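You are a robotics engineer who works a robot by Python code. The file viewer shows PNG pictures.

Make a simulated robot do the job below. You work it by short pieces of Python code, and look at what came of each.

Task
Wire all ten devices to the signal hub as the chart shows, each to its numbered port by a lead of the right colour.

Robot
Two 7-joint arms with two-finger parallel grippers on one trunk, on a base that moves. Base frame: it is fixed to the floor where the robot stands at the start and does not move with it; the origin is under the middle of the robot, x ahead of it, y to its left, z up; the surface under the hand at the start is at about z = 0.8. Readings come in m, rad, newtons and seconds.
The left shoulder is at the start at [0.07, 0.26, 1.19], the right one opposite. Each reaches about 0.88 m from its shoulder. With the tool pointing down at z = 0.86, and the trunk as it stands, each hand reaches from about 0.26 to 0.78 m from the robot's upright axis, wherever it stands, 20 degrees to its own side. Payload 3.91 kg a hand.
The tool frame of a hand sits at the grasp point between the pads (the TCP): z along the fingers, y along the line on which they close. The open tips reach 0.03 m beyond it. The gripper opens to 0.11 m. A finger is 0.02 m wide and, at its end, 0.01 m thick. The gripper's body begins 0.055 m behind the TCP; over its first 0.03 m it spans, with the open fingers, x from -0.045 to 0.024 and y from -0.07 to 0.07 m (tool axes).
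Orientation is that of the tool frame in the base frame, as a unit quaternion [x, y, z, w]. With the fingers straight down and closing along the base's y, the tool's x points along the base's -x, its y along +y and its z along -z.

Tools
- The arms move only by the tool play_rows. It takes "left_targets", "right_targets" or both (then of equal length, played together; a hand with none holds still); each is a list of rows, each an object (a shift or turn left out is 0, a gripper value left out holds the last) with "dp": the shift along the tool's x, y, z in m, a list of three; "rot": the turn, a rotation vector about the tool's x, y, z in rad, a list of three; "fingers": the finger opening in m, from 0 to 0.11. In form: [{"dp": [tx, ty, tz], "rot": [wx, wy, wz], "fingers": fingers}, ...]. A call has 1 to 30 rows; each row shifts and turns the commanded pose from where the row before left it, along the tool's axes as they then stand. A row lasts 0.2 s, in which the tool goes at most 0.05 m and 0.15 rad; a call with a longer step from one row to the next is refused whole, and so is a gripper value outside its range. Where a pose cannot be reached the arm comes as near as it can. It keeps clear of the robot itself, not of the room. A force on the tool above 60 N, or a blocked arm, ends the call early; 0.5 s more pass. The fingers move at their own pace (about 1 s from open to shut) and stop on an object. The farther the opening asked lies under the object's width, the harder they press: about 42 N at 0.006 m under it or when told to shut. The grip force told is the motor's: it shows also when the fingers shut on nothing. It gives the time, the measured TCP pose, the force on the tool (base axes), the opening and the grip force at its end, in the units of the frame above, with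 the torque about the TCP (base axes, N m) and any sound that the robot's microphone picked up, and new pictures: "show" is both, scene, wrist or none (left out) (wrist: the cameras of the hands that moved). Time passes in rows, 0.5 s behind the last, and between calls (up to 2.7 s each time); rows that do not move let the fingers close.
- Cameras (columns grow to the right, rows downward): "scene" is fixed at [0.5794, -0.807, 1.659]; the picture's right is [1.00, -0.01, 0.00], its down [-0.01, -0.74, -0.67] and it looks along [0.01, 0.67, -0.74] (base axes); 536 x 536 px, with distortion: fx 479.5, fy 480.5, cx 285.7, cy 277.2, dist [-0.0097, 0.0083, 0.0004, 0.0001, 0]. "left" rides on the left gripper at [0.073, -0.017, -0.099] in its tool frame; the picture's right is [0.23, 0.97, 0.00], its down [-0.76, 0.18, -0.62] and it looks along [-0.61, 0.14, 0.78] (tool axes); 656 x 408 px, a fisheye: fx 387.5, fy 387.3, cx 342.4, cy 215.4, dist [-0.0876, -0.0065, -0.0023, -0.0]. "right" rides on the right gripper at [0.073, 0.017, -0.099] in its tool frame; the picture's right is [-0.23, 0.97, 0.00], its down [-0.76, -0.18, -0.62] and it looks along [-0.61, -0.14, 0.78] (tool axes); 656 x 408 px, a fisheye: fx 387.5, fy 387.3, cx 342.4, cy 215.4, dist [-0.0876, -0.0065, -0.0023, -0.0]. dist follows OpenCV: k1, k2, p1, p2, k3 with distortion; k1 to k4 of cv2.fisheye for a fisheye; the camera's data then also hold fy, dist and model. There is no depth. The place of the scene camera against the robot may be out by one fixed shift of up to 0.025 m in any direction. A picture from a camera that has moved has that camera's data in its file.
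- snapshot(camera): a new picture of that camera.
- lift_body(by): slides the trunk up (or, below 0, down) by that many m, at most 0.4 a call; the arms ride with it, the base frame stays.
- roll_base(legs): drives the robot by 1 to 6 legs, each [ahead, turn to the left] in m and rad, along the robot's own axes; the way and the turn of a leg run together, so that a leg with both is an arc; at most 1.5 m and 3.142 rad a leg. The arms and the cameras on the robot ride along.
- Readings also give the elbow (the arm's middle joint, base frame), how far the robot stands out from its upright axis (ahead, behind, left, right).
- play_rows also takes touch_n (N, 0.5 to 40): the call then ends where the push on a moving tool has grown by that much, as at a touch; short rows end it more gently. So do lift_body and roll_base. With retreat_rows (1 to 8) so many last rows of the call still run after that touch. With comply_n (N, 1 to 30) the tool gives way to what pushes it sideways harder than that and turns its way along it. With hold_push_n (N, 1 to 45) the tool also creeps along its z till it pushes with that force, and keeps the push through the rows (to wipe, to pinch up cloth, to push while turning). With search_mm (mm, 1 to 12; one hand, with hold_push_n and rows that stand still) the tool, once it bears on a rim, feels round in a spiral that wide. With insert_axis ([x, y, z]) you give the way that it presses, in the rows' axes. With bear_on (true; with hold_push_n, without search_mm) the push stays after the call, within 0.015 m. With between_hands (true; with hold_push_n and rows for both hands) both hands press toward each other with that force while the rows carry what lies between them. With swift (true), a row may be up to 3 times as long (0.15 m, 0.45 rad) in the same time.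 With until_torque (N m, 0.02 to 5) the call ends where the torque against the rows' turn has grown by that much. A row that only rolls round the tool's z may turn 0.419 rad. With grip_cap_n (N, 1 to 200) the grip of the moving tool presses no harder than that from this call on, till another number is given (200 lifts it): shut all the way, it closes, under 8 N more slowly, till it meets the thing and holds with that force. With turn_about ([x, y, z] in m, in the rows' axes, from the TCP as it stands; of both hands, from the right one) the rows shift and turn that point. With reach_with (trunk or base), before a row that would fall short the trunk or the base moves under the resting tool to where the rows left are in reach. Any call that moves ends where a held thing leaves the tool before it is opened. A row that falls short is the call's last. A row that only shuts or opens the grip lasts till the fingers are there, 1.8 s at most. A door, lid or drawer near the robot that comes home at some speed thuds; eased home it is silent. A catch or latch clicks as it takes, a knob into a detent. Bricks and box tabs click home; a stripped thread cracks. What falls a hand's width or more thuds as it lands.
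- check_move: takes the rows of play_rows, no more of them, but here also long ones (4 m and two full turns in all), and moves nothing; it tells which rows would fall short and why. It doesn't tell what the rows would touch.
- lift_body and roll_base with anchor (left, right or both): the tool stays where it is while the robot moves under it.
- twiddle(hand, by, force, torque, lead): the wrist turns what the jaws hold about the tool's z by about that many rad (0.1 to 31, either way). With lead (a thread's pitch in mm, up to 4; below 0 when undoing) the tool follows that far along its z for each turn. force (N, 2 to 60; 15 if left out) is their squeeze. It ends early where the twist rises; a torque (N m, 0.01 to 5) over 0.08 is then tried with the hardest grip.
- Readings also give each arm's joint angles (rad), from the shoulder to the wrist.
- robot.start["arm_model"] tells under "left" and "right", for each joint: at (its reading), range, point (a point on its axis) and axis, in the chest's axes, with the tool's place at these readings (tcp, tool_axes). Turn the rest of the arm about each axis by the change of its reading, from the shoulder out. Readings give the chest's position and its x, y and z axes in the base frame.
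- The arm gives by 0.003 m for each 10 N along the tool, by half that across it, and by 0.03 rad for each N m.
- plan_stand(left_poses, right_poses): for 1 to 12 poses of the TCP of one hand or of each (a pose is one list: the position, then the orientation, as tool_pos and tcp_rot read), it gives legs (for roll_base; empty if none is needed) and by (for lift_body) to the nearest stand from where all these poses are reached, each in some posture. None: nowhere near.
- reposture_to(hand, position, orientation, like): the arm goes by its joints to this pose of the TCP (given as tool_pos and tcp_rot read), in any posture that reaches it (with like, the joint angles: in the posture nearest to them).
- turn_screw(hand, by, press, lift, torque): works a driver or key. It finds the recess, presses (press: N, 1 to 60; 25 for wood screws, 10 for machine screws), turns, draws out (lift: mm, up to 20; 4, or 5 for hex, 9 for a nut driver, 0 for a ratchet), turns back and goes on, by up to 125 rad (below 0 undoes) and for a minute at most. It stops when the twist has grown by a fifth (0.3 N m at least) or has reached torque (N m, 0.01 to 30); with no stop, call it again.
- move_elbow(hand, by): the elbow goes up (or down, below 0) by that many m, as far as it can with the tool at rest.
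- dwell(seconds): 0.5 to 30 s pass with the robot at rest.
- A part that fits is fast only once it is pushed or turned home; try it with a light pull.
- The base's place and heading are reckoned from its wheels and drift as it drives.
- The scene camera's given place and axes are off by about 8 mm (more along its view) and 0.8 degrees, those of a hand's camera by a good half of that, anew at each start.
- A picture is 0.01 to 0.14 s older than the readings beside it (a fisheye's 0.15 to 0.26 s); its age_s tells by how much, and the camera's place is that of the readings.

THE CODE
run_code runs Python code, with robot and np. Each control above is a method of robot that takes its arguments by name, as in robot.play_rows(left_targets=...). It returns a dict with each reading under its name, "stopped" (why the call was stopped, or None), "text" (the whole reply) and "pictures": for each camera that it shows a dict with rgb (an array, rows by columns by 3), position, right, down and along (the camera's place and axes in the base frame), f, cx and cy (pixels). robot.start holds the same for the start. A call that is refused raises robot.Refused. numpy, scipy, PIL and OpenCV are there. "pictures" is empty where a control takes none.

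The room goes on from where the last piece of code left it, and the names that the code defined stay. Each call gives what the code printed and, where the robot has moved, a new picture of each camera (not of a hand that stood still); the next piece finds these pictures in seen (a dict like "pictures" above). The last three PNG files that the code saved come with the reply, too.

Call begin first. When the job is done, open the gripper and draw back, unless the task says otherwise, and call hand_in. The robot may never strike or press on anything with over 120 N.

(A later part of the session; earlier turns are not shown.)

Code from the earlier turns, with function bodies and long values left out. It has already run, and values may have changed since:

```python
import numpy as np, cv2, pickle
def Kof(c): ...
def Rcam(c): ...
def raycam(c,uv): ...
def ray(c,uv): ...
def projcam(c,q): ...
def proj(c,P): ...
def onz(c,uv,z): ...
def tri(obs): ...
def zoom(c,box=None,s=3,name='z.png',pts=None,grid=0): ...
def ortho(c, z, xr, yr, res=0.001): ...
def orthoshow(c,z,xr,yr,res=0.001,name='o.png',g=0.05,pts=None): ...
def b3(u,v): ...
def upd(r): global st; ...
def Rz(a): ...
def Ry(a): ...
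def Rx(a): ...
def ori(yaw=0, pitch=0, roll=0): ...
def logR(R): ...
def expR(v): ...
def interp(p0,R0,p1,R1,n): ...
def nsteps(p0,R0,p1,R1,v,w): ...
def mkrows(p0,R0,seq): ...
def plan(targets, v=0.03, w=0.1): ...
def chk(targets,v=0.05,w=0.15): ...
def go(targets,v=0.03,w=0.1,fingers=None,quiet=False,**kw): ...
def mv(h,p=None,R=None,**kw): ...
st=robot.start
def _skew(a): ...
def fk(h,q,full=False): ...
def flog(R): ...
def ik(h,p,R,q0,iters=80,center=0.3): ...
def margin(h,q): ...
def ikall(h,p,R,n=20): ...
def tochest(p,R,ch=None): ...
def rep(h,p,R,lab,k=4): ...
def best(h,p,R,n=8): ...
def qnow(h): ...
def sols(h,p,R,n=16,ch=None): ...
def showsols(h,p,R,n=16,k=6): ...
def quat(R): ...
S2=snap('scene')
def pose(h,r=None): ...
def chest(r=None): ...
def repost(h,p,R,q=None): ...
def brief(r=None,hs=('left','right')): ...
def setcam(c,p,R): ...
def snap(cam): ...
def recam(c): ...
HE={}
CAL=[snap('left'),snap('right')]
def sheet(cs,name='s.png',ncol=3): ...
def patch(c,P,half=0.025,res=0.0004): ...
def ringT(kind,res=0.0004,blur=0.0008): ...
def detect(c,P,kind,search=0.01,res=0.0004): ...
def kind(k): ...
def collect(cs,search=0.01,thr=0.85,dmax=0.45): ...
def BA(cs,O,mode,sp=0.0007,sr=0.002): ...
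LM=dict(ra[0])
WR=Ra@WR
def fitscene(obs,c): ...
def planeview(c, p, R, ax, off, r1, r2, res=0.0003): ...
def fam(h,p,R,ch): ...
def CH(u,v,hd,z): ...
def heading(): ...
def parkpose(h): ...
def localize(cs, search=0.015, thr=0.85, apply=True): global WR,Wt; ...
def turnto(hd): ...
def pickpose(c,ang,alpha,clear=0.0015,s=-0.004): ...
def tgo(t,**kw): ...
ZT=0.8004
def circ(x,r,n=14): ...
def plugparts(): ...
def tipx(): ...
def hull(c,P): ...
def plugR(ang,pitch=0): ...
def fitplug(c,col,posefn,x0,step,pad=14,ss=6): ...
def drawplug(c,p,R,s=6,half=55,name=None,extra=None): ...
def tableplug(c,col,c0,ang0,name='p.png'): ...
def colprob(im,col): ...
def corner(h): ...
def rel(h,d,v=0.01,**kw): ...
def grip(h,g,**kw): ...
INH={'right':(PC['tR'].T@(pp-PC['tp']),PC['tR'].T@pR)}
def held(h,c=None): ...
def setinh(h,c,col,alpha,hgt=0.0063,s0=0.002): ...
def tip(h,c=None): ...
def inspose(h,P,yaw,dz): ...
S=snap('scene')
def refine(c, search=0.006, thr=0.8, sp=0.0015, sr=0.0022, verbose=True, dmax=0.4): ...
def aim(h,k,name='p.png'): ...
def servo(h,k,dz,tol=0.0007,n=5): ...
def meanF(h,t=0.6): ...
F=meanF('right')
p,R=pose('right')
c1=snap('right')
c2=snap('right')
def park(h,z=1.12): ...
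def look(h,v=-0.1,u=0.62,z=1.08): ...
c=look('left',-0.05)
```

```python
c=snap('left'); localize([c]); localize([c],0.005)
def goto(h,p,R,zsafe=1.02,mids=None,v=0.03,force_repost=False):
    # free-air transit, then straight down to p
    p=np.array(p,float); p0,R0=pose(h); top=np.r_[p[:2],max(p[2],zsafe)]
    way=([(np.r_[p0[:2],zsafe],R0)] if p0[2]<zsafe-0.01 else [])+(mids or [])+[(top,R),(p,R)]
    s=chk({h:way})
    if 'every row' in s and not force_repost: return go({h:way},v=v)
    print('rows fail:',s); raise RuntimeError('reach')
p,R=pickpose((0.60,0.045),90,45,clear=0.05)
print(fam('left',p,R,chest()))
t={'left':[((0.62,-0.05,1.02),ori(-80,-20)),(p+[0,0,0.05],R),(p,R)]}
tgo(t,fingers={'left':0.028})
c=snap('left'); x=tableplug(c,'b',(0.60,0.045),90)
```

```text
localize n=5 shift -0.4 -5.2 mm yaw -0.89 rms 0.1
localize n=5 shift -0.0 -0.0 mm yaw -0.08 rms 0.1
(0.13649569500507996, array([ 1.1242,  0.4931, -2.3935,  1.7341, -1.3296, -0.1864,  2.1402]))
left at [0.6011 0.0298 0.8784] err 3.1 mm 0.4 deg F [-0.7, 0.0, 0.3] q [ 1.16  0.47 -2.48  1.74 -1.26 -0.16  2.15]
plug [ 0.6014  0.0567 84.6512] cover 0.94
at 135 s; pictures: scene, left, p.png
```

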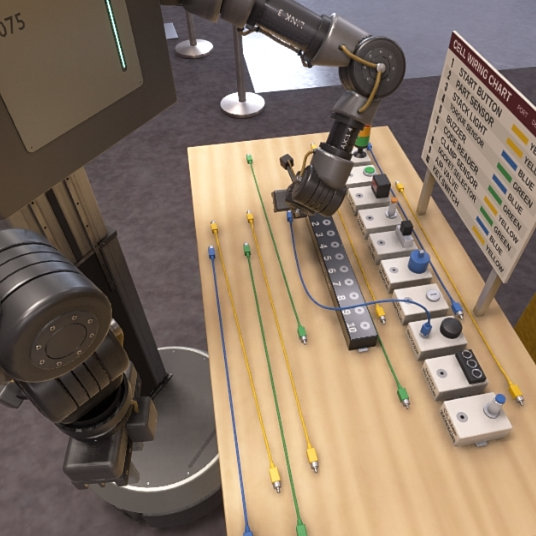

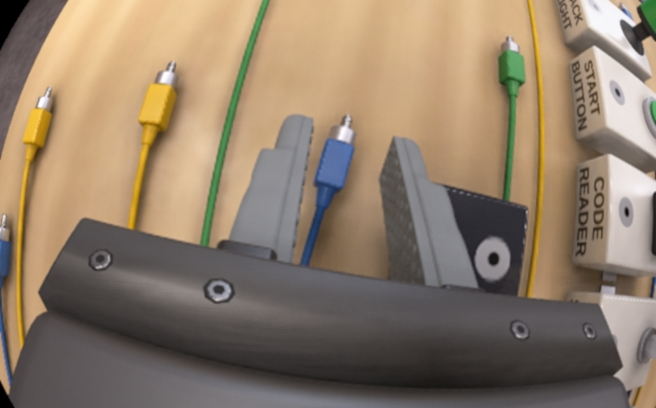

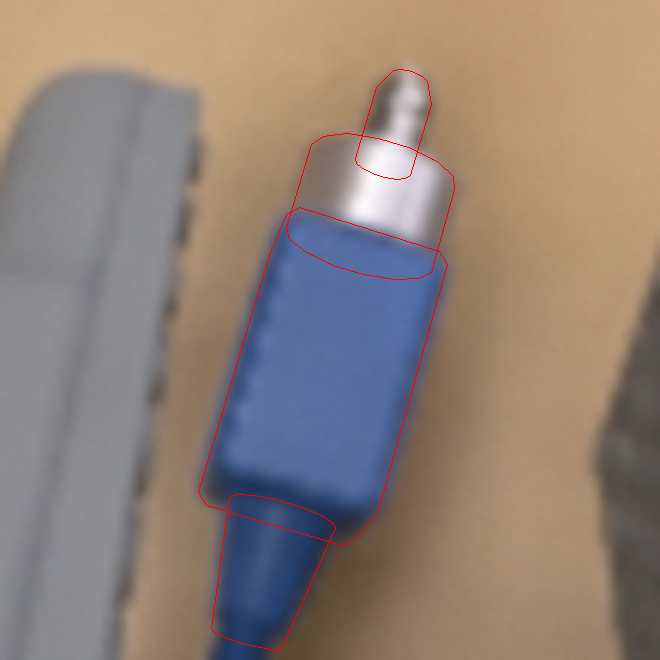

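```python
def grasp(h,col,x,alpha,s=-0.002,lift=0.05,name='p.png'):
    p,R=pickpose(x,x[2],alpha,clear=0.02,s=s)
    r=tgo({h:[(p,R)]},v=0.012,w=0.06,quiet=True,touch_n=6)
    if r['stopped']: raise RuntimeError('touch on the way down')
    for cl in (0.007,0.004):
        c=snap(h); x=tableplug(c,col,x,x[2],None)
        p,R=pickpose(x,x[2],alpha,clear=cl,s=s)
        r=go({h:[(p,R)]},v=0.005,w=0.04,quiet=True,touch_n=5)
        if r['stopped']: raise RuntimeError('touch on the way down %s'%(corner(h)-[0,0,ZT]))
    r=upd(robot.play_rows(**{h+'_targets':mkrows(*pose(h),interp(*pose(h),pose(h)[0]-[0,0,0.009],pose(h)[1],10))},touch_n=2.5))
    hc=corner(h)[2]-ZT; print('touch',bool(r['stopped']),'corner height %.1f mm'%(hc*1e3),'F',r[h+'_force'])
    if not r['stopped'] or hc>0.0025: raise RuntimeError('no clean table touch')
    rel(h,[0,0,0.0007])
    c=snap(h); x=tableplug(c,col,x,x[2],None)
    Rt=pose(h)[1]; al=float(np.degrees(np.arccos(-Rt[2,2])))
    grip(h,0.0)
    if not 0.012<st[h+'_finger_gap']<0.0155: raise RuntimeError('odd gap')
    c=snap(h); setinh(h,c,col,al); I1=drawplug(c,*held(h,c),half=62,s=5)
    rel(h,[0,0,lift],v=0.012,touch_n=6)
    c=snap(h); I2=drawplug(c,*held(h,c),half=62,s=5); sheet([I1,I2],name,2); brief(hs=(h,))
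grasp('left','b',x,45)
```

```text
plug [ 0.5998  0.0593 84.0051] cover 0.93
plug [ 0.6006  0.057  83.9898] cover 0.93
touch True corner height -0.6 mm F [-0.3, 0.6, 0.7]
plug [ 0.6016  0.0597 84.2532] cover 0.97
left p [0.5988 0.0413 0.8309] F [-0.3  0.9 -0.4] T [0.02, 0.0, 0.0] gap 0.0137 41.9 q [ 1.02  0.44 -2.45  1.59 -1.25 -0.27  2.03]
in hand: s=3.9 mm cover 0.83
left p [0.5975 0.0402 0.8796] F [-0.2  0.4 -0.7] T [-0.03, 0.0, -0.04] gap 0.0137 41.5 q [ 1.11  0.49 -2.43  1.79 -1.34 -0.28  2.14]
at 145 s; pictures: scene, left, p.png
```

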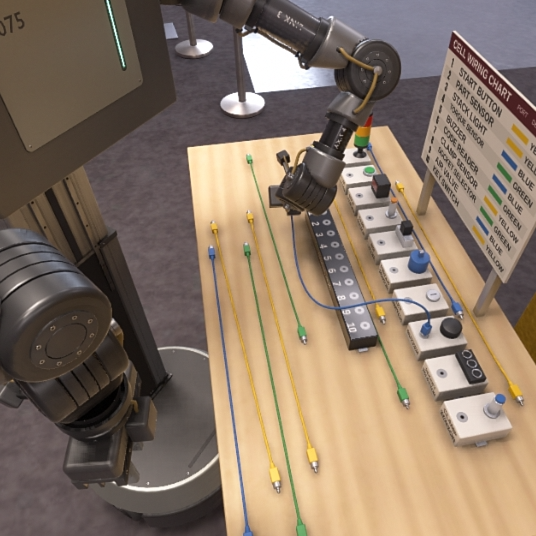

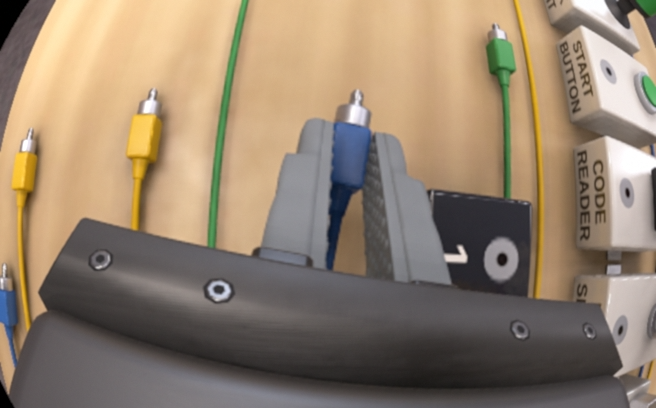

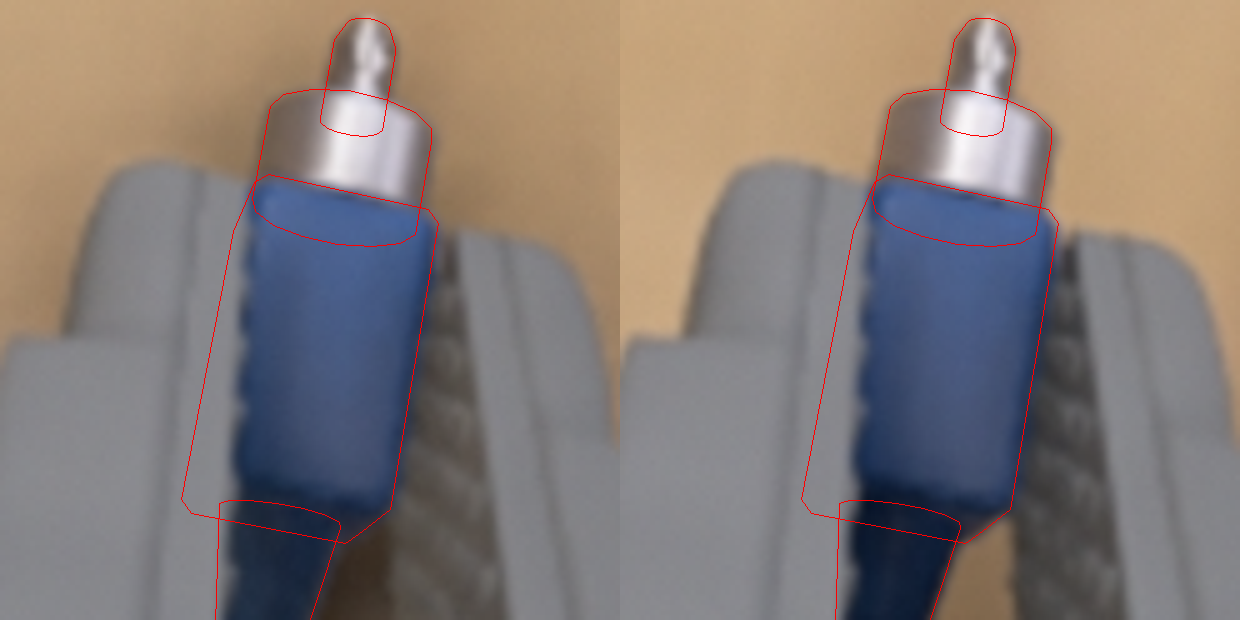

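```python
p,R=inspose('left',LM[5]+[-0.03,0,0],-25,0.07)
t={'left':[((0.61,-0.02,0.95),ori(-85,-30)),((0.62,-0.08,0.96),ori(-55,5)),(p,R)]}
tgo(t)
S=snap('scene'); zoom(S,(200,150,500,450),4,'z.png')
```

```text
NOT RUN: left hand would fall short: row 14, 15 (row 14: the arm can't take that pose from this posture; short by 0.008 m and 0.14 rad; another posture of the arm reaches the last pose; with reach_with the robot looks for a place from which the rows are in reach)
Traceback (most recent call last):
  File "code39", line 4, in <module>
    tgo(t)
    ~~~^^^
RuntimeError: out of reach
at 145 s; pictures: scene
```

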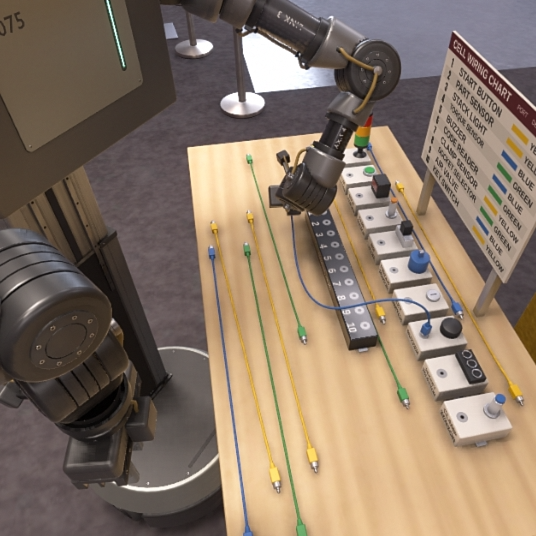

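```python
def turnto(hd,anchor=None):
    d=hd-heading(); kw={'anchor':anchor} if anchor else {}
    r=upd(robot.roll_base(legs=[[0,float(np.radians(d))]],**kw))
    print('heading %.1f'%heading(),'chest',chest()[0],r['stopped'])
tgo({'left':[((0.61,-0.02,0.95),ori(-85,-30)),((0.63,-0.08,0.96),ori(-55,0))]})
turnto(-15,'left'); brief()
p,R=inspose('left',LM[5]+[-0.02,0,0],-20,0.06)
tgo({'left':[(p,R)]})
S=snap('scene'); zoom(S,(200,150,500,450),4,'z.png')
```

```text
left at [ 0.6315 -0.0779  0.9587] err 2.8 mm 0.4 deg F [-0.7, -1.0, -0.8] q [ 1.32  1.   -2.1   2.18 -1.   -0.51  2.41]
heading -14.6 chest [ 0.16   -0.1361  1.4157] None
left p [ 0.6321 -0.0763  0.9592] F [-0.4 -0.  -0.6] T [0.0, 0.0, 0.04] gap 0.0137 41.8 q [ 1.37  0.4  -2.    1.78 -1.11 -0.28  2.23]
right p [ 0.4893 -0.5306  1.1218] F [-0.4 -0.  -0.7] T [0.0, -0.01, 0.0] gap 0.0255 0.2 q [ 1.6   0.83 -1.73  2.2  -1.45 -0.07  2.33]
left at [ 0.6368 -0.1281  0.9475] err 2.2 mm 0.4 deg F [0.2, -0.4, -0.3] q [ 1.21  0.36 -2.24  1.95 -0.36 -1.36  2.49]
at 155 s; pictures: scene, right, left, z.png
```

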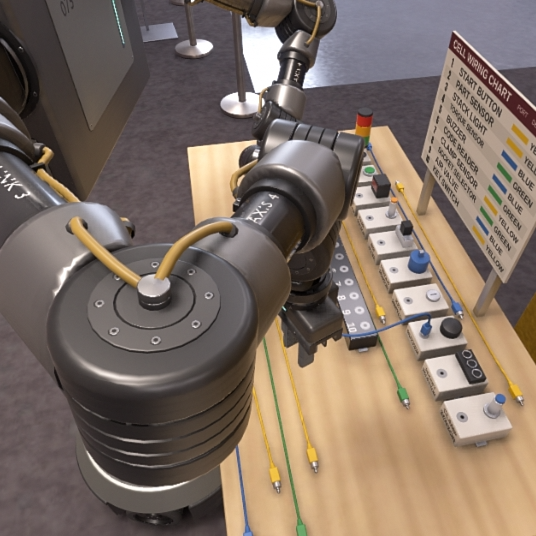

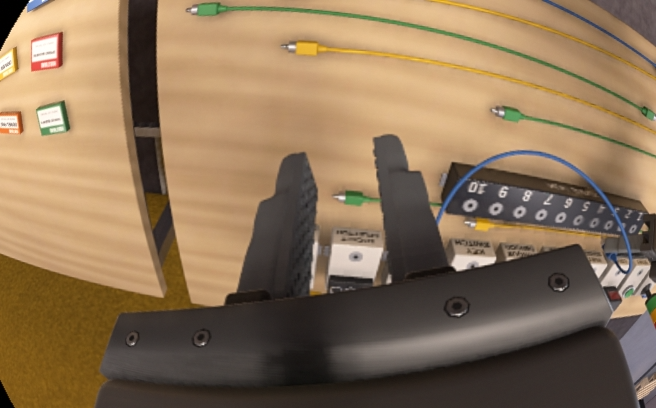

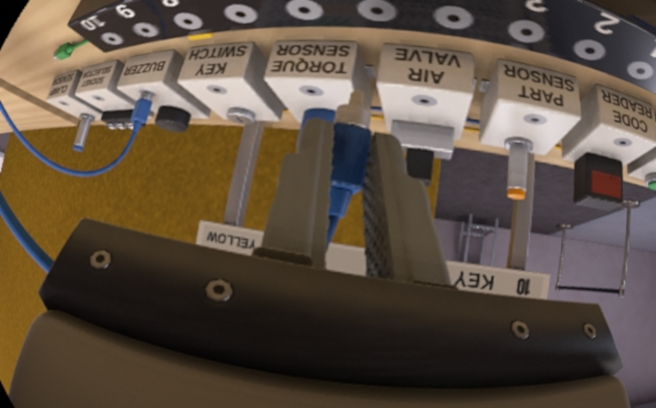

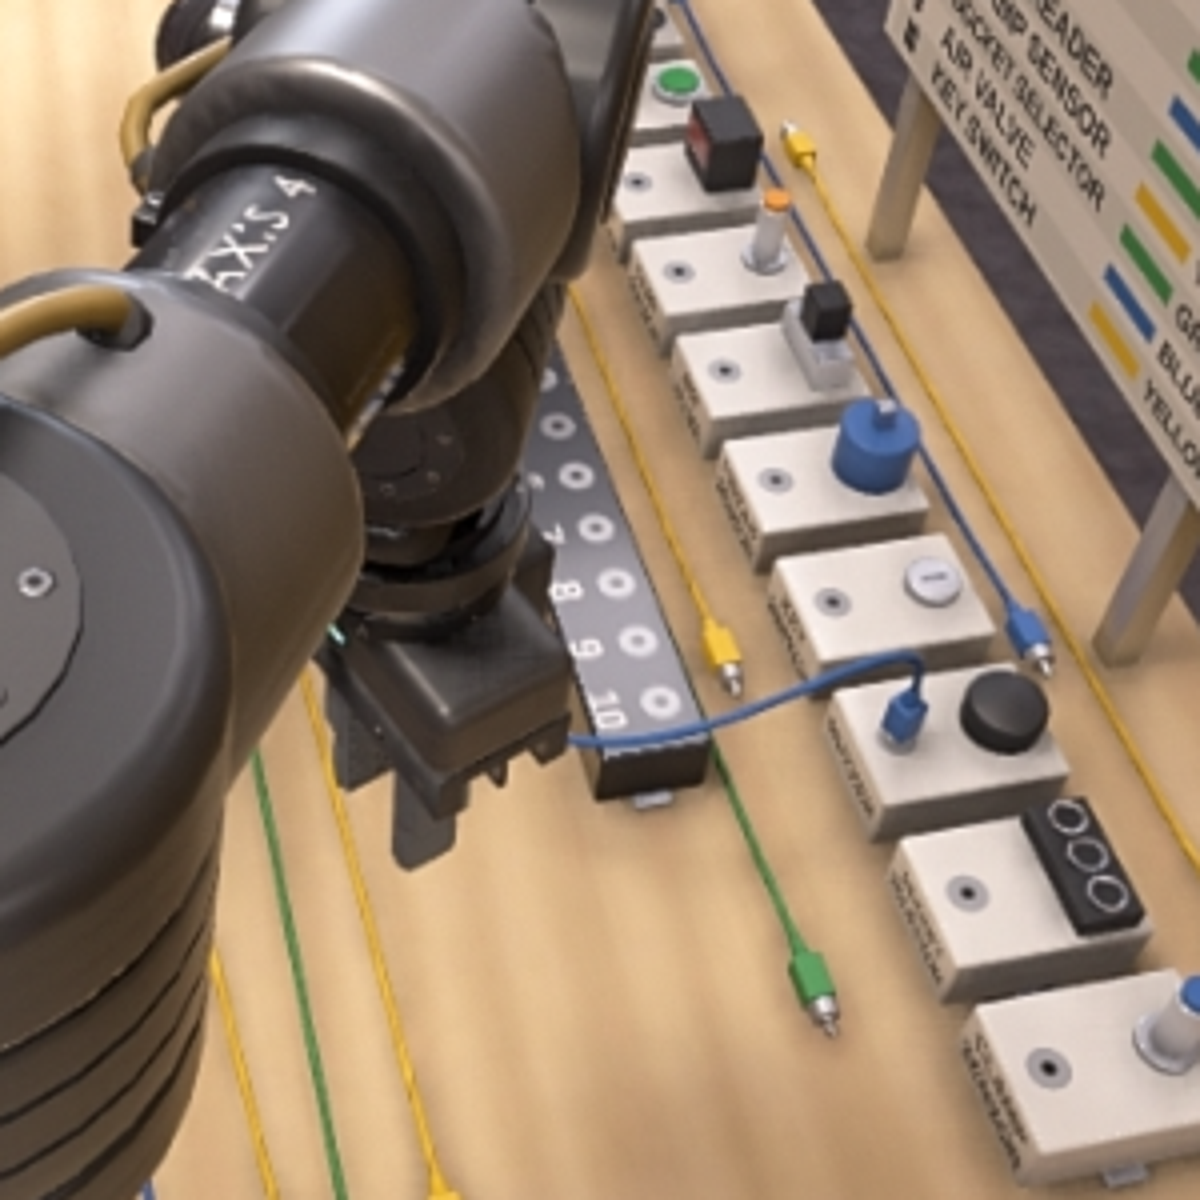

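```python
c=snap('left'); localize([c])
def approach(h,k,yaw,dz0=0.025):
    p,R=inspose(h,LM[k],yaw,dz0)
    r=tgo({h:[(p,R)]},v=0.015,w=0.06,quiet=True,touch_n=8)
    if r['stopped']: raise RuntimeError('touch')
    e,c=aim(h,k,None); rel(h,e+[0,0,0.011],v=0.008)
    e,c=servo(h,k,0.006)
    t=tip(h,c); drawplug(c,*held(h,c),s=5,half=85,name='p.png',extra=proj(c,[LM[k],[t[0],t[1],LM[k][2]]]))
    return e,c
e,c=approach('left',5,-15)
```

```text
localize n=15 shift 0.2 0.7 mm yaw 0.14 rms 0.3
rings [(3, 0.98), ('code', 0.96), (4, 0.98), ('part', 0.97), (5, 0.98), ('air', 0.95), (6, 0.98), ('torque', 0.92), (7, 0.98), ('key', 0.97), (8, 0.98), (9, 0.97), (10, 0.97)] corr mm [ 0.6 -0.1  0.3] deg [ 0.07 -0.02  0.12] px 0.22
socket - tip (mm) [  0.3   1.4 -26.3] axis [ 0.0008  0.0008 -1.    ]
rings [(3, 0.97), ('code', 0.95), (4, 0.98), ('part', 0.96), (5, 0.97), (6, 0.98), ('torque', 0.89), (7, 0.98), ('key', 0.96), (8, 0.98), (9, 0.96), (10, 0.96)] corr mm [1.2 0.4 0.9] deg [ 0.08 -0.02  0.14] px 0.30
socket - tip (mm) [-0.7  0.4 -9.3] axis [ 0.0007  0.001  -1.    ]
rings [(3, 0.97), ('code', 0.95), (4, 0.97), ('part', 0.96), (5, 0.96), (6, 0.98), ('torque', 0.88), (7, 0.97), ('key', 0.95), (8, 0.97), (9, 0.96), (10, 0.95)] corr mm [-0.6 -0.1  0.2] deg [ 0.08 -0.01  0.13] px 0.32
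socket - tip (mm) [ 0.1  0.6 -5.3] axis [ 0.0007  0.001  -1.    ]
at 160 s; pictures: scene, left, p.png
```

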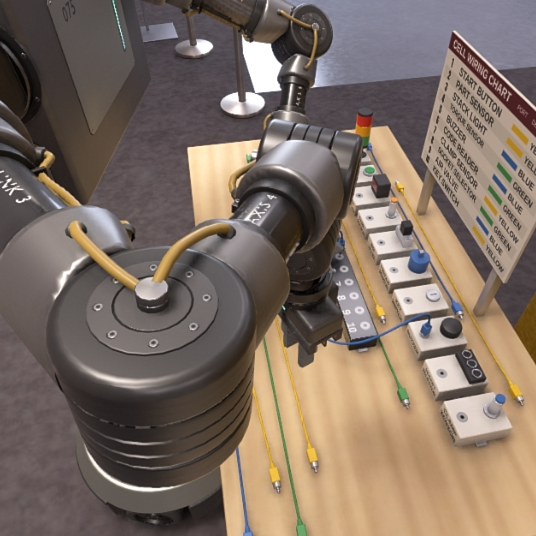

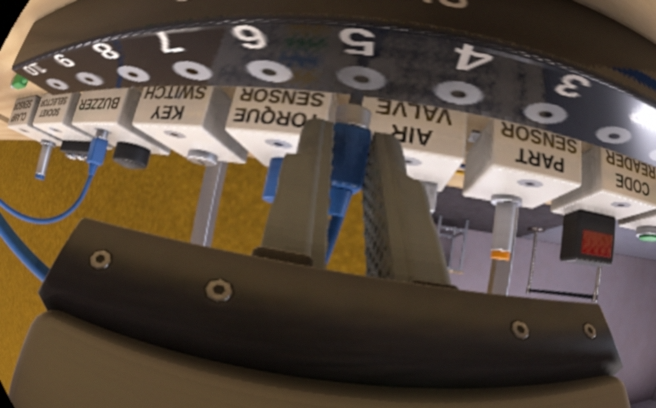

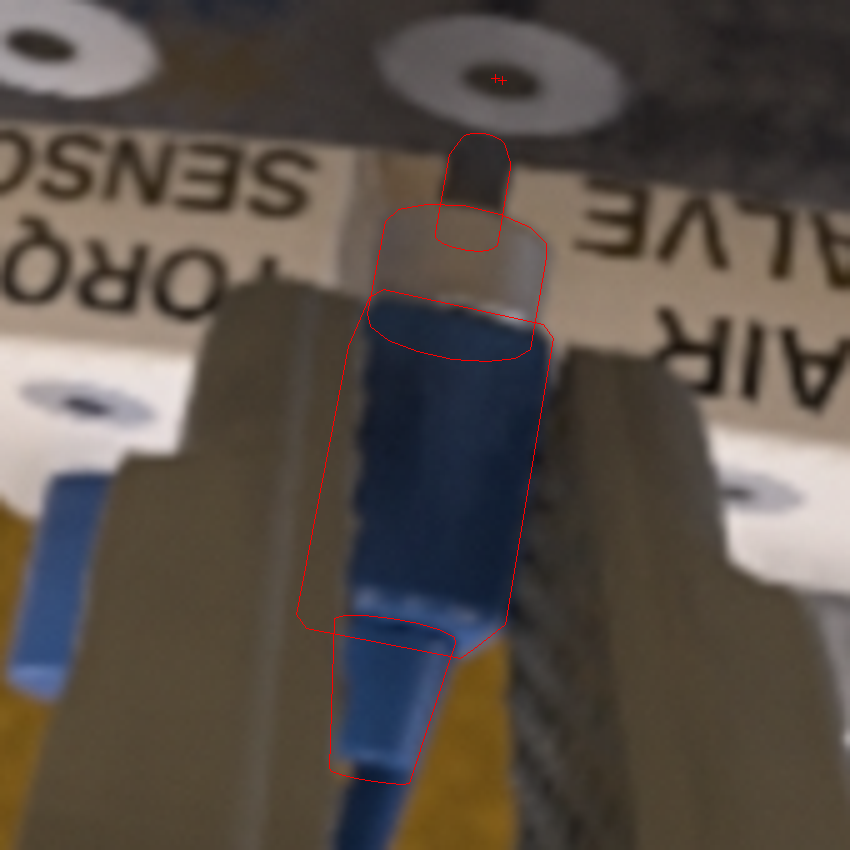

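```python
def heard(r): return [l for l in r['text'].split('\n') if l.startswith('heard')]
def press(h,k,e=None):
    d=np.r_[e[:2]*0.7,0] if e is not None else np.zeros(3)
    p,R=pose(h)
    r=upd(robot.play_rows(**{h+'_targets':mkrows(p,R,interp(p,R,p+d-[0,0,0.003],R,2)+interp(p+d-[0,0,0.003],R,p+d-[0,0,0.016],R,13))},touch_n=6))
    hd=heard(r); e,c=aim(h,k,None); print('touch F',np.round(WR@r[h+'_force'],1),hd)
    if e[2]<0.002: 
        drawplug(c,*held(h,c),s=5,half=85,name='p.png'); raise RuntimeError('not in the hole')
    r=upd(robot.play_rows(**{h+'_targets':[{}]*10},hold_push_n=15,insert_axis=[float(v) for v in INH[h][1][:,0]])); hd+=heard(r)
    e,c=aim(h,k); print('push F',np.round(WR@r[h+'_force'],1),hd,r['stopped'])
    if not any('snap' in s for s in hd) or e[2]<0.008: raise RuntimeError('no snap')
    z0=pose(h)[0][2]
    for i in range(8):
        F=meanF(h)
        if F[2]<-2.5: break
        lat=np.clip(F[:2]*0.00012,-0.0005,0.0005)
        rel(h,[lat[0],lat[1],float(np.clip((F[2]+4)*0.00018,0.0005,0.002))])
    print('pull F',np.round(F,1),'rise %.1f mm'%((pose(h)[0][2]-z0)*1e3),heard(st))
    e2,c=aim(h,k,None)
    if F[2]>-2.5 or e2[2]<0.008: raise RuntimeError('does not hold')
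    rel(h,[0,0,F[2]*0.00018]); DONE.append(k)
def release(h,gap=0.024):
    grip(h,gap); p,R=pose(h)
    r=go({h:[(p-R[:,2]*0.05,R)]},v=0.008,touch_n=4,quiet=True)
    c1=snap(h)
    if not r['stopped']: r=go({h:[(p-R[:,2]*0.11+[0,0,0.04],R)]},v=0.012,touch_n=4,quiet=True)
    c2=snap(h); sheet([c1['rgb'][::-1,::-1],c2['rgb'][::-1,::-1]],'s.png',2); print(heard(r)); brief(hs=(h,))
DONE=['buzzer']
press('left',5,e); release('left')
```

```text
rings [(3, 0.97), (4, 0.96), (6, 0.98), (7, 0.98), ('key', 0.95), (8, 0.97), (9, 0.95), (10, 0.94)] corr mm [-1.5  0.   1.9] deg [ 0.12 -0.04 -0.03] px 0.09
socket - tip (mm) [ 0.3 -0.1  4.1] axis [-0.0047 -0.007  -1.    ]
touch F [ 0.4 -2.9 -0.7] []
rings [(2, 0.84), (3, 0.97), ('code', 0.92), (4, 0.96), ('part', 0.94), (6, 0.96), (7, 0.97), ('key', 0.94), (8, 0.96), (9, 0.94), (10, 0.93)] corr mm [-0.1  0.4  0.7] deg [-0.    0.1   0.07] px 0.15
socket - tip (mm) [ 0.3 -0.   9.6] axis [ 0.0068 -0.0047 -1.    ]
push F [-1.  -0.6 14.4] ['heard: snap'] None
pull F [ 0.9 -1.4 -2.8] rise 0.4 mm []
rings [(2, 0.81), (3, 0.97), ('code', 0.92), (4, 0.96), ('part', 0.94), (6, 0.97), (7, 0.97), ('key', 0.94), (8, 0.96), (9, 0.95), (10, 0.93)] corr mm [-0.2  0.5  0.6] deg [-0.02  0.01  0.1 ] px 0.14
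socket - tip (mm) [ 0.4 -0.1  9.6] axis [-0.0043 -0.0039 -1.    ]
left p [ 0.6556 -0.1318  0.8774] F [-0.5 -0.2  0.2] T [0.0, 0.0, 0.02] gap 0.0238 0.0 q [ 1.11  0.29 -2.31  1.7  -0.14 -1.27  2.4 ]
[]
left p [ 0.5785 -0.1125  0.9934] F [-0.8 -0.6 -0.2] T [0.0, 0.0, -0.03] gap 0.0238 0.1 q [ 0.94  0.52 -1.9   2.22 -0.22 -1.68  2.08]
at 179 s; pictures: scene, left, p.png, s.png
```

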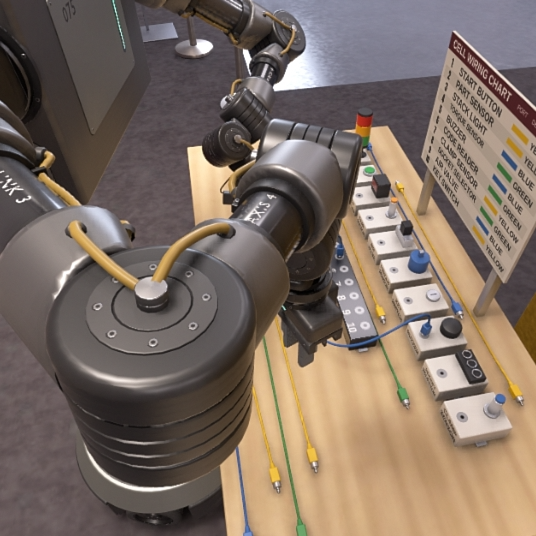

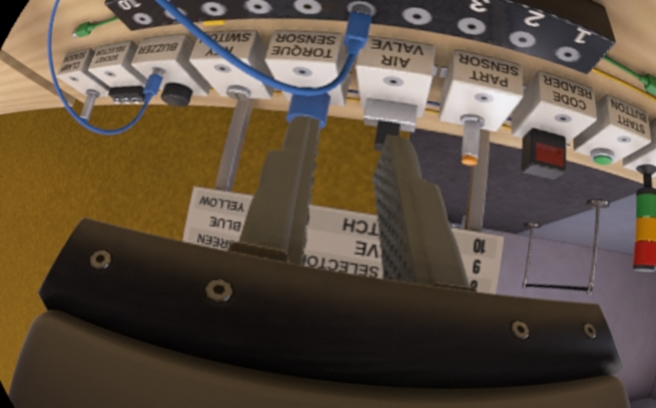

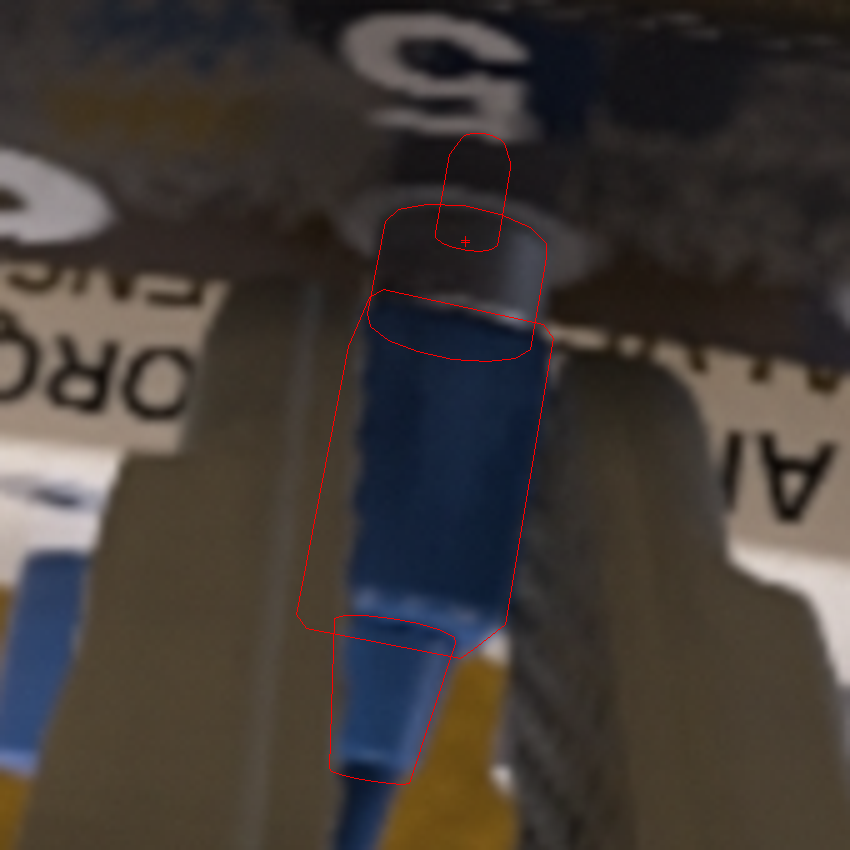

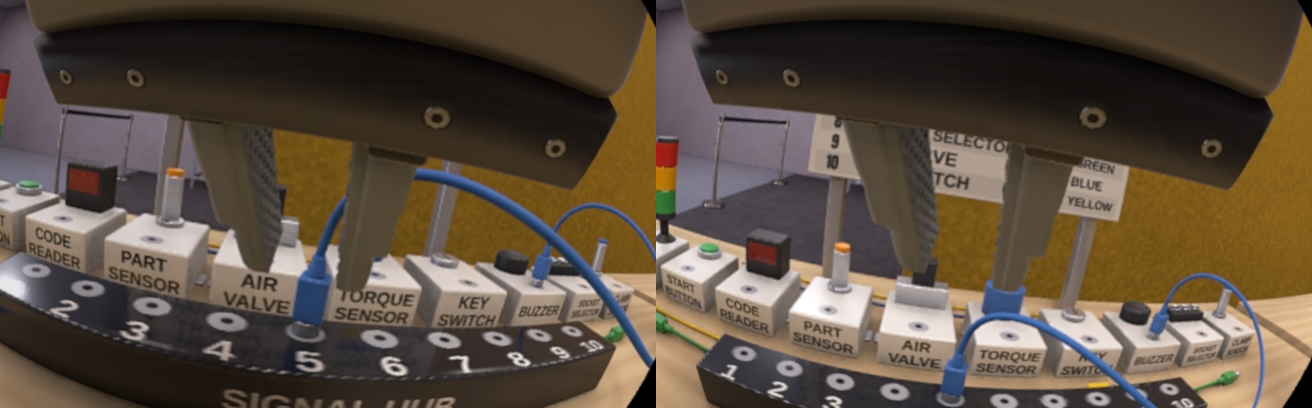

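```python
def onu(c,uv,u):
    d=ray(c,uv)[0]; return c['position']+d*(u-c['position'][0])/d[0]
z5=lambda x,y:(330+(x+.5)/5-.5,20+(y+.5)/5-.5)
print('chart corners',[onu(S2,z5(*q),0.938) for q in ((615,58),(456,685),(872,1315))])
print('chart BL tri',tri([(S2,z5(456,685)),(CAL[0],(896/3,617/3))]))
for n,q in (('stack',(177,455)),('code',(260,795)),('part',(320,900)),('air',(383,1020)),('torque',(457,1158))): print(n,onu(S2,z5(*q),0.848))
print('clamp',onu(S2,b3(1500,1195),0.848))
def boxd(P,lo,hi): return np.linalg.norm(np.maximum(0,np.maximum(np.array(lo)-P,P-np.array(hi))),axis=1)
OBS={'chart':((0.93,-0.37,0.95),(0.96,0.04,1.26)),'postL':((0.936,-0.012,0.8),(0.956,0.012,0.96)),'postR':((0.936,-0.342,0.8),(0.956,-0.318,0.96)),
 'lamp':((0.828,0.228,0.84),(0.868,0.268,1.0)),'tops':((0.828,-0.58,0.84),(0.868,0.095,0.905)),'devs':((0.768,-0.60,0.8),(0.87,0.285,0.84)),'hub':((0.638,-0.366,0.8),(0.699,0.05,0.84)),'table':((0.35,-1.6,0.7),(1.0,0.43,0.80)),
 'scenecam':(tuple(HE['scene'][0]-0.04),tuple(HE['scene'][0]+0.04))}
def armspheres(h,q,ch=None):
    cp,cR=ch or chest(); P,R,pts,axs=fk(h,q,True); pts=pts@cR.T+cp; P=cR@P+cp; R=cR@R
    S=[(pts[3],0.085),(pts[4],0.07),(pts[5],0.06),(pts[6],0.045),(P-R[:,2]*0.11,0.04)]
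    S+=[(pts[1]+(pts[3]-pts[1])*f,0.07) for f in (0.4,0.7)]+[(pts[3]+(pts[4]-pts[3])*f,0.055) for f in (0.35,0.7)]
    G=[(P+R@np.array([x,y,z]),0.002) for x in(-.022,.022) for y in np.linspace(-.058,.058,7) for z in(-.055,-.08,-.105)]
    G+=[(P+R@np.array([-.045,y,z]),0.002) for y in(-.017,.017) for z in(-.06,-.1)]+[(P+R@np.array([0.088,0.017*(1 if h=='right' else -1),-0.113]),0.026)]
    return S,G
def clear(h,q=None,ch=None,show=True):
    q=qnow(h) if q is None else q; out=[]
    for nm,S in zip(('arm','grip'),armspheres(h,q,ch)):
        C=np.array([s[0] for s in S]); r=np.array([s[1] for s in S])
        d=sorted([(float((boxd(C,*OBS[o])-r).min()),o) for o in OBS])[:3]
        out.append(d[0][0])
        if show: print('  clearance',nm,[(o,round(x,3)) for x,o in d])
    return out
for hd in (-15,-30,-45):
  ch=CH(0.16,-0.138,hd,1.415)
  for lab,(p,R) in (('C-left',pickpose((0.733,0.35),90,45)),('start',inspose('left',LM['start'],-15,0))):
    m,q=fam('left',p,R,ch); print(hd,lab,m,q)
    if q is not None: clear('left',q,ch)
```

```text
chart corners [array([0.938 , 0.0613, 1.2443]), array([0.938 , 0.0651, 0.9413]), array([ 0.938 , -0.3623,  0.9436])]
chart BL tri (array([0.9291, 0.0494, 0.9531]), [0.012464032793162582, 0.021727459301577986])
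stack [0.848  0.2569 0.9703]
code [0.848  0.0755 0.8789]
part [ 0.848  -0.0152  0.8823]
air [ 0.848  -0.1034  0.8813]
torque [ 0.848  -0.1962  0.8816]
clamp [ 0.848  -0.5599  0.8827]
-15 C-left 0.374098266017312 [ 0.9798  0.5117 -2.1794  0.652  -1.092  -0.3352  0.7399]
  clearance arm [('devs', 0.036), ('lamp', 0.038), ('table', 0.068)]
  clearance grip [('devs', 0.012), ('lamp', 0.035), ('table', 0.039)]
-15 start 0.9417979052552323 [ 0.5695  1.0514 -1.4842  1.5715  0.1708 -0.5057  1.4439]
  clearance arm [('lamp', 0.104), ('devs', 0.106), ('table', 0.125)]
  clearance grip [('lamp', 0.067), ('table', 0.078), ('devs', 0.078)]
-30 C-left 0.4097150842049917 [ 0.8924  0.8688 -2.1559  0.9874 -1.0183 -0.3775  0.9555]
  clearance arm [('lamp', 0.034), ('devs', 0.036), ('table', 0.068)]
  clearance grip [('devs', 0.012), ('lamp', 0.035), ('table', 0.039)]
-30 start 0.85539972166915 [ 0.3387  1.2737 -1.5863  1.6579  0.5202 -0.5283  1.5698]
  clearance arm [('lamp', 0.104), ('devs', 0.106), ('table', 0.125)]
  clearance grip [('lamp', 0.067), ('table', 0.078), ('devs', 0.078)]
-45 C-left 0.5550440736479668 [ 0.4347  1.1486 -1.7227  1.0994 -0.911  -0.4418  0.9504]
  clearance arm [('lamp', 0.029), ('devs', 0.036), ('table', 0.068)]
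  clearance grip [('devs', 0.012), ('lamp', 0.035), ('table', 0.039)]
-45 start 0.5233203974831853 [ 0.0638  1.3476 -1.7584  1.6257  0.9428 -0.5696  1.7452]
  clearance arm [('lamp', 0.104), ('devs', 0.106), ('table', 0.125)]
  clearance grip [('lamp', 0.067), ('table', 0.078), ('devs', 0.078)]
at 179 s; pictures: none, as the robot has not moved
```

```python
OBS['chart']=((0.927,-0.37,0.943),(0.96,0.065,1.26)); OBS['lamp']=((0.828,0.23,0.84),(0.868,0.272,0.975)); OBS['tops']=((0.828,-0.58,0.84),(0.868,0.095,0.886))
tgo({'left':[((0.58,-0.05,1.06),ori(-25,30)),((0.62,0.08,1.08),ori(-45,5))]},quiet=True)
turnto(-26)
c=snap('left'); localize([c]); zoom(c['rgb'][::-1,::-1],None,2,'l.png')
p,R=pickpose((0.733,0.35),90,45,clear=0.06)
t={'left':[((0.66,0.25,1.06),ori(-80,-20)),(p+[-0.04,0,0.08],R)]}
tgo(t,fingers={'left':0.028}); clear('left')
tgo({'left':[(p,R)]},v=0.015,touch_n=6); clear('left')
c=snap('left'); x=tableplug(c,'y',(0.733,0.35),90)
```

```text
NOT RUN: left hand would fall short: row 5, 6, 7 (row 5: the arm would meet the robot's body; short by 0.034 m and 0.14 rad; another posture of the arm reaches the last pose; with reach_with the robot looks for a place from which the rows are in reach)
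Traceback (most recent call last):
  File "code44", line 3, in <module>
    tgo({'left':[((0.58,-0.05,1.06),ori(-25,30)),((0.62,0.08,1.08),ori(-45,5))]},quiet=True)
    ~~~^^^^^^^^^^^^^^^^^^^^^^^^^^^^^^^^^^^^^^^^^^^^^^^^^^^^^^^^^^^^^^^^^^^^^^^^^^^^^^^^^^^^^
RuntimeError: out of reach
at 179 s; pictures: scene
```

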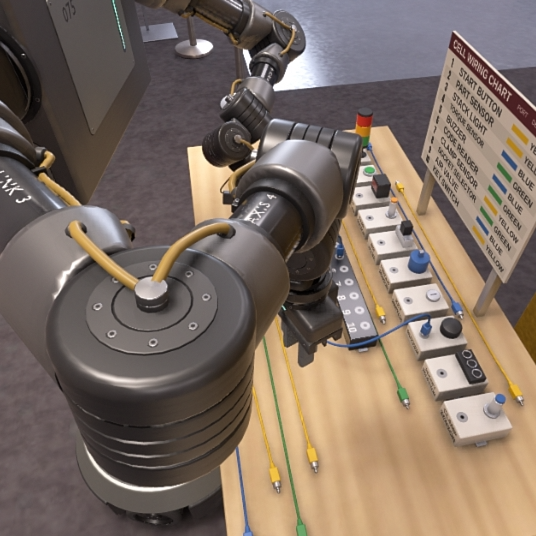

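```python
def slerp(R0,R1,f): return R0@expR(logR(R0.T@R1)*f)
def transit(h,p,R,zmin=1.0,v=0.03,fingers=None,umax=0.76,**kw):
    p=np.array(p,float); p0,R0=pose(h); cands=[]
    pre=[(np.r_[p0[:2],zmin],R0)] if p0[2]<zmin-0.012 else []
    post=[(np.r_[p[:2],zmin],R),(p,R)] if p[2]<zmin-0.012 else [(p,R)]
    a=pre[0][0] if pre else p0; b=post[0][0]; cp=chest()[0]
    cands.append([])
    for out in (0.05,0.1,0.15):
        for f in (0.5,0.85,0.15):
            m=(a+b)/2; d=m-cp; d[2]=0; m=m+d/np.linalg.norm(d)*out; m[0]=min(m[0],umax); m[2]=max(zmin,min(m[2],1.05))
            cands.append([(m,slerp(R0,R,f))])
    for mid in cands:
        t={h:pre+mid+post}; s=chk(t)
        if 'every row' in s: return go(t,v=v,fingers=None if fingers is None else {h:fingers},**kw)
    print('NO PATH',s); raise RuntimeError('no path')
transit('left',(0.66,0.08,1.05),ori(-45,5))
turnto(-26)
c=snap('left'); localize([c]); zoom(c['rgb'][::-1,::-1],None,2,'l.png')
p,R=pickpose((0.733,0.35),90,45,clear=0.06)
transit('left',p+[-0.05,0,0.10],R,zmin=0.98,fingers=0.028); clear('left')
tgo({'left':[(p+[-0.02,0,0.03],R),(p,R)]},v=0.015,touch_n=6); clear('left')
c=snap('left'); x=tableplug(c,'y',(0.733,0.35),90)
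```

```text
left at [0.6597 0.0793 1.0499] err 0.7 mm 0.5 deg F [-0.2, 0.0, 0.0] q [ 1.22  0.95 -1.43  2.08 -1.47 -0.3   2.13]
heading -25.9 chest [ 0.159  -0.1377  1.4099] None
localize n=11 shift 0.7 2.2 mm yaw 0.11 rms 0.4
left at [0.6857 0.3363 0.9867] err 5.5 mm 0.2 deg F [-0.3, 0.0, -1.0] q [ 1.43  1.1  -2.37  1.7  -1.41 -0.52  1.28]
  clearance arm [('lamp', 0.129), ('chart', 0.157), ('devs', 0.199)]
  clearance grip [('lamp', 0.09), ('devs', 0.169), ('table', 0.195)]
left at [0.7321 0.3294 0.8891] err 2.7 mm 0.2 deg F [-0.3, 0.1, -0.4] q [ 1.12  0.91 -2.22  1.23 -1.2  -0.45  1.03]
  clearance arm [('lamp', 0.051), ('devs', 0.091), ('chart', 0.12)]
  clearance grip [('lamp', 0.036), ('devs', 0.06), ('table', 0.097)]
plug [ 0.7375  0.35   89.6709] cover 0.97
at 194 s; pictures: scene, right, left, l.png, p.png
```

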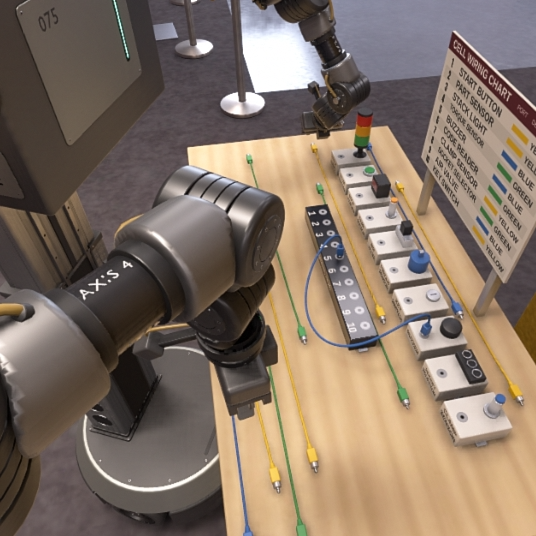

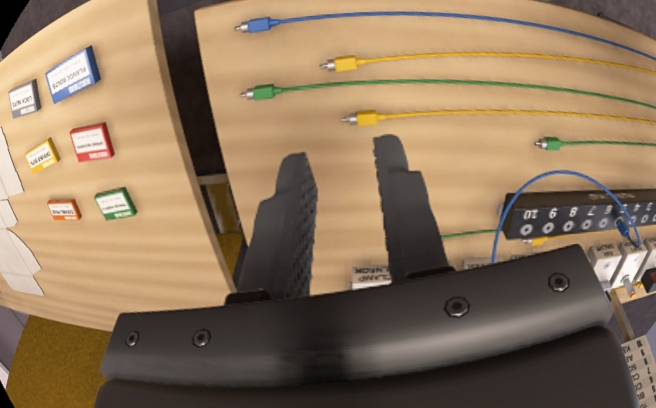

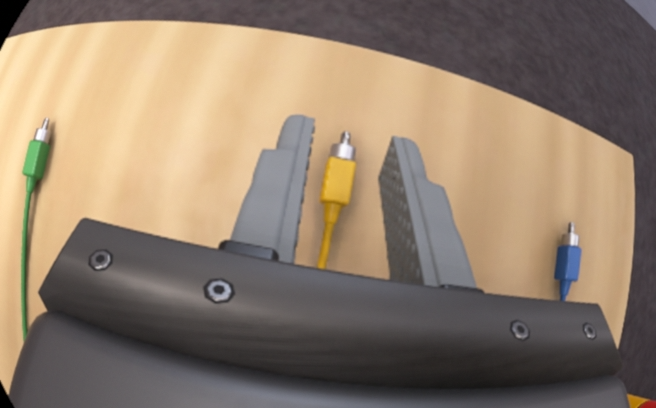

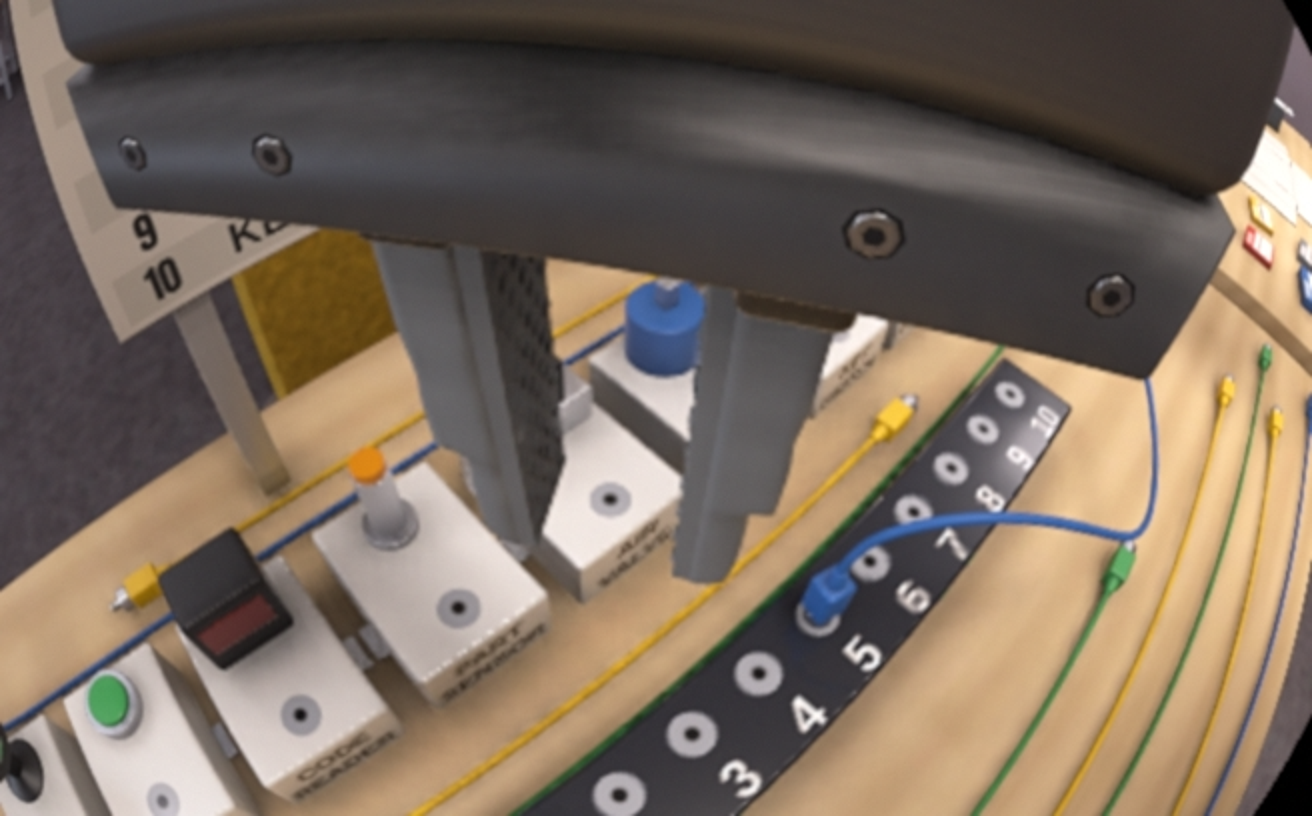

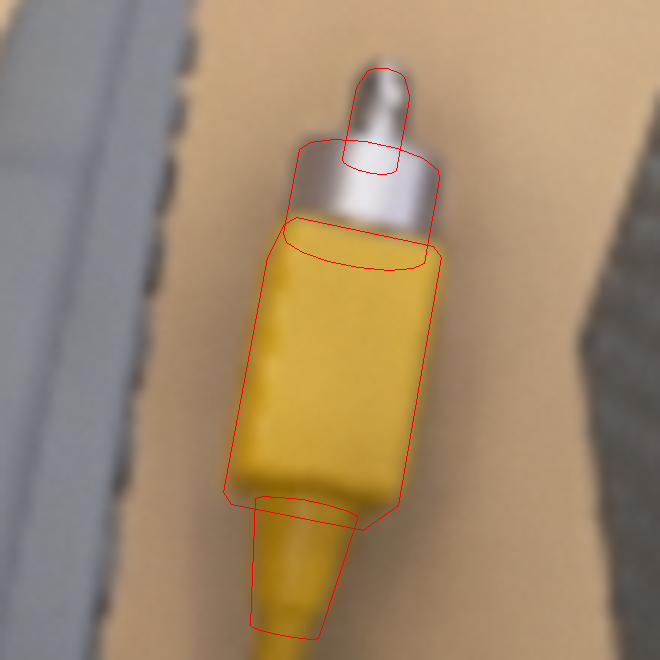

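```python
grasp('left','y',x,45,name='g.png')
p,R=inspose('left',LM['start'],-20,0.05)
t={'left':[((0.70,0.31,0.95),ori(-85,-35)),((0.71,0.24,0.96),ori(-55,5)),(p+[-0.03,0.01,0.01],R),(p,R)]}
tgo(t,touch_n=8); clear('left')
e,c=approach('left','start',-20)
```

```text
plug [ 0.7354  0.3497 89.5491] cover 0.97
plug [ 0.7358  0.3501 89.1628] cover 0.98
touch True corner height -0.2 mm F [-0.9, -0.1, 1.6]
plug [ 0.7366  0.3512 89.9442] cover 0.99
left p [0.736  0.3349 0.8287] F [ 0.1 -0.6  1.1] T [-0.02, 0.0, 0.01] gap 0.0137 42.1 q [ 0.94  0.79 -2.16  0.93 -1.05 -0.4   0.9 ]
in hand: s=2.3 mm cover 0.82
left p [0.7353 0.3346 0.8788] F [ 0.1 -0.1  0. ] T [0.01, 0.0, 0.01] gap 0.0137 41.9 q [ 1.06  0.91 -2.14  1.16 -1.18 -0.48  0.96]
left at [0.7682 0.1656 0.9373] err 1.2 mm 0.2 deg F [-0.5, 0.3, 0.1] q [ 0.86  1.34 -2.02  1.79  0.4  -0.51  1.57]
  clearance arm [('lamp', 0.105), ('devs', 0.15), ('tops', 0.17)]
  clearance grip [('lamp', 0.063), ('devs', 0.123), ('table', 0.129)]
rings [('stack', 0.94), ('start', 0.86)] corr mm [-3.4 -2.2  4.3] deg [ 0.05  0.01 -0.07] px 0.07
socket - tip (mm) [  2.6   1.7 -27.6] axis [ 0.0012  0.0034 -1.    ]
rings [('stack', 0.92), ('start', 0.86), ('code', 0.98), ('part', 0.96), ('air', 0.96)] corr mm [-2.  -1.7  0.8] deg [ 0.1   0.   -0.02] px 0.30
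socket - tip (mm) [-0.8  0.1 -8.5] axis [ 0.0012  0.0042 -1.    ]
rings [('stack', 0.91), ('start', 0.86)] corr mm [-2.3 -3.   3.7] deg [ 0.03  0.   -0.02] px 0.04
socket - tip (mm) [-0.4  0.4 -8.5] axis [ 0.0019  0.0028 -1.    ]
rings [('stack', 0.91), ('code', 0.98)] corr mm [-0.4 -2.   1.6] deg [ 0.04 -0.   -0.1 ] px 0.03
socket - tip (mm) [-0.8 -0.3 -4.4] axis [ 0.002   0.0029 -1.    ]
rings [('stack', 0.91), ('start', 0.81), ('code', 0.98), ('part', 0.96), ('air', 0.96)] corr mm [ 0.1 -2.  -0.3] deg [0.1  0.   0.03] px 0.20
socket - tip (mm) [ 0.   0.6 -3.7] axis [ 0.002  0.004 -1.   ]
rings [('stack', 0.91), ('start', 0.81), ('code', 0.98), ('part', 0.96), ('air', 0.96)] corr mm [-1.5 -2.4 -0.2] deg [0.1  0.01 0.02] px 0.18
socket - tip (mm) [ 1.2  0.5 -5.1] axis [ 0.0019  0.0041 -1.    ]
at 219 s; pictures: scene, left, g.png, p.png
```

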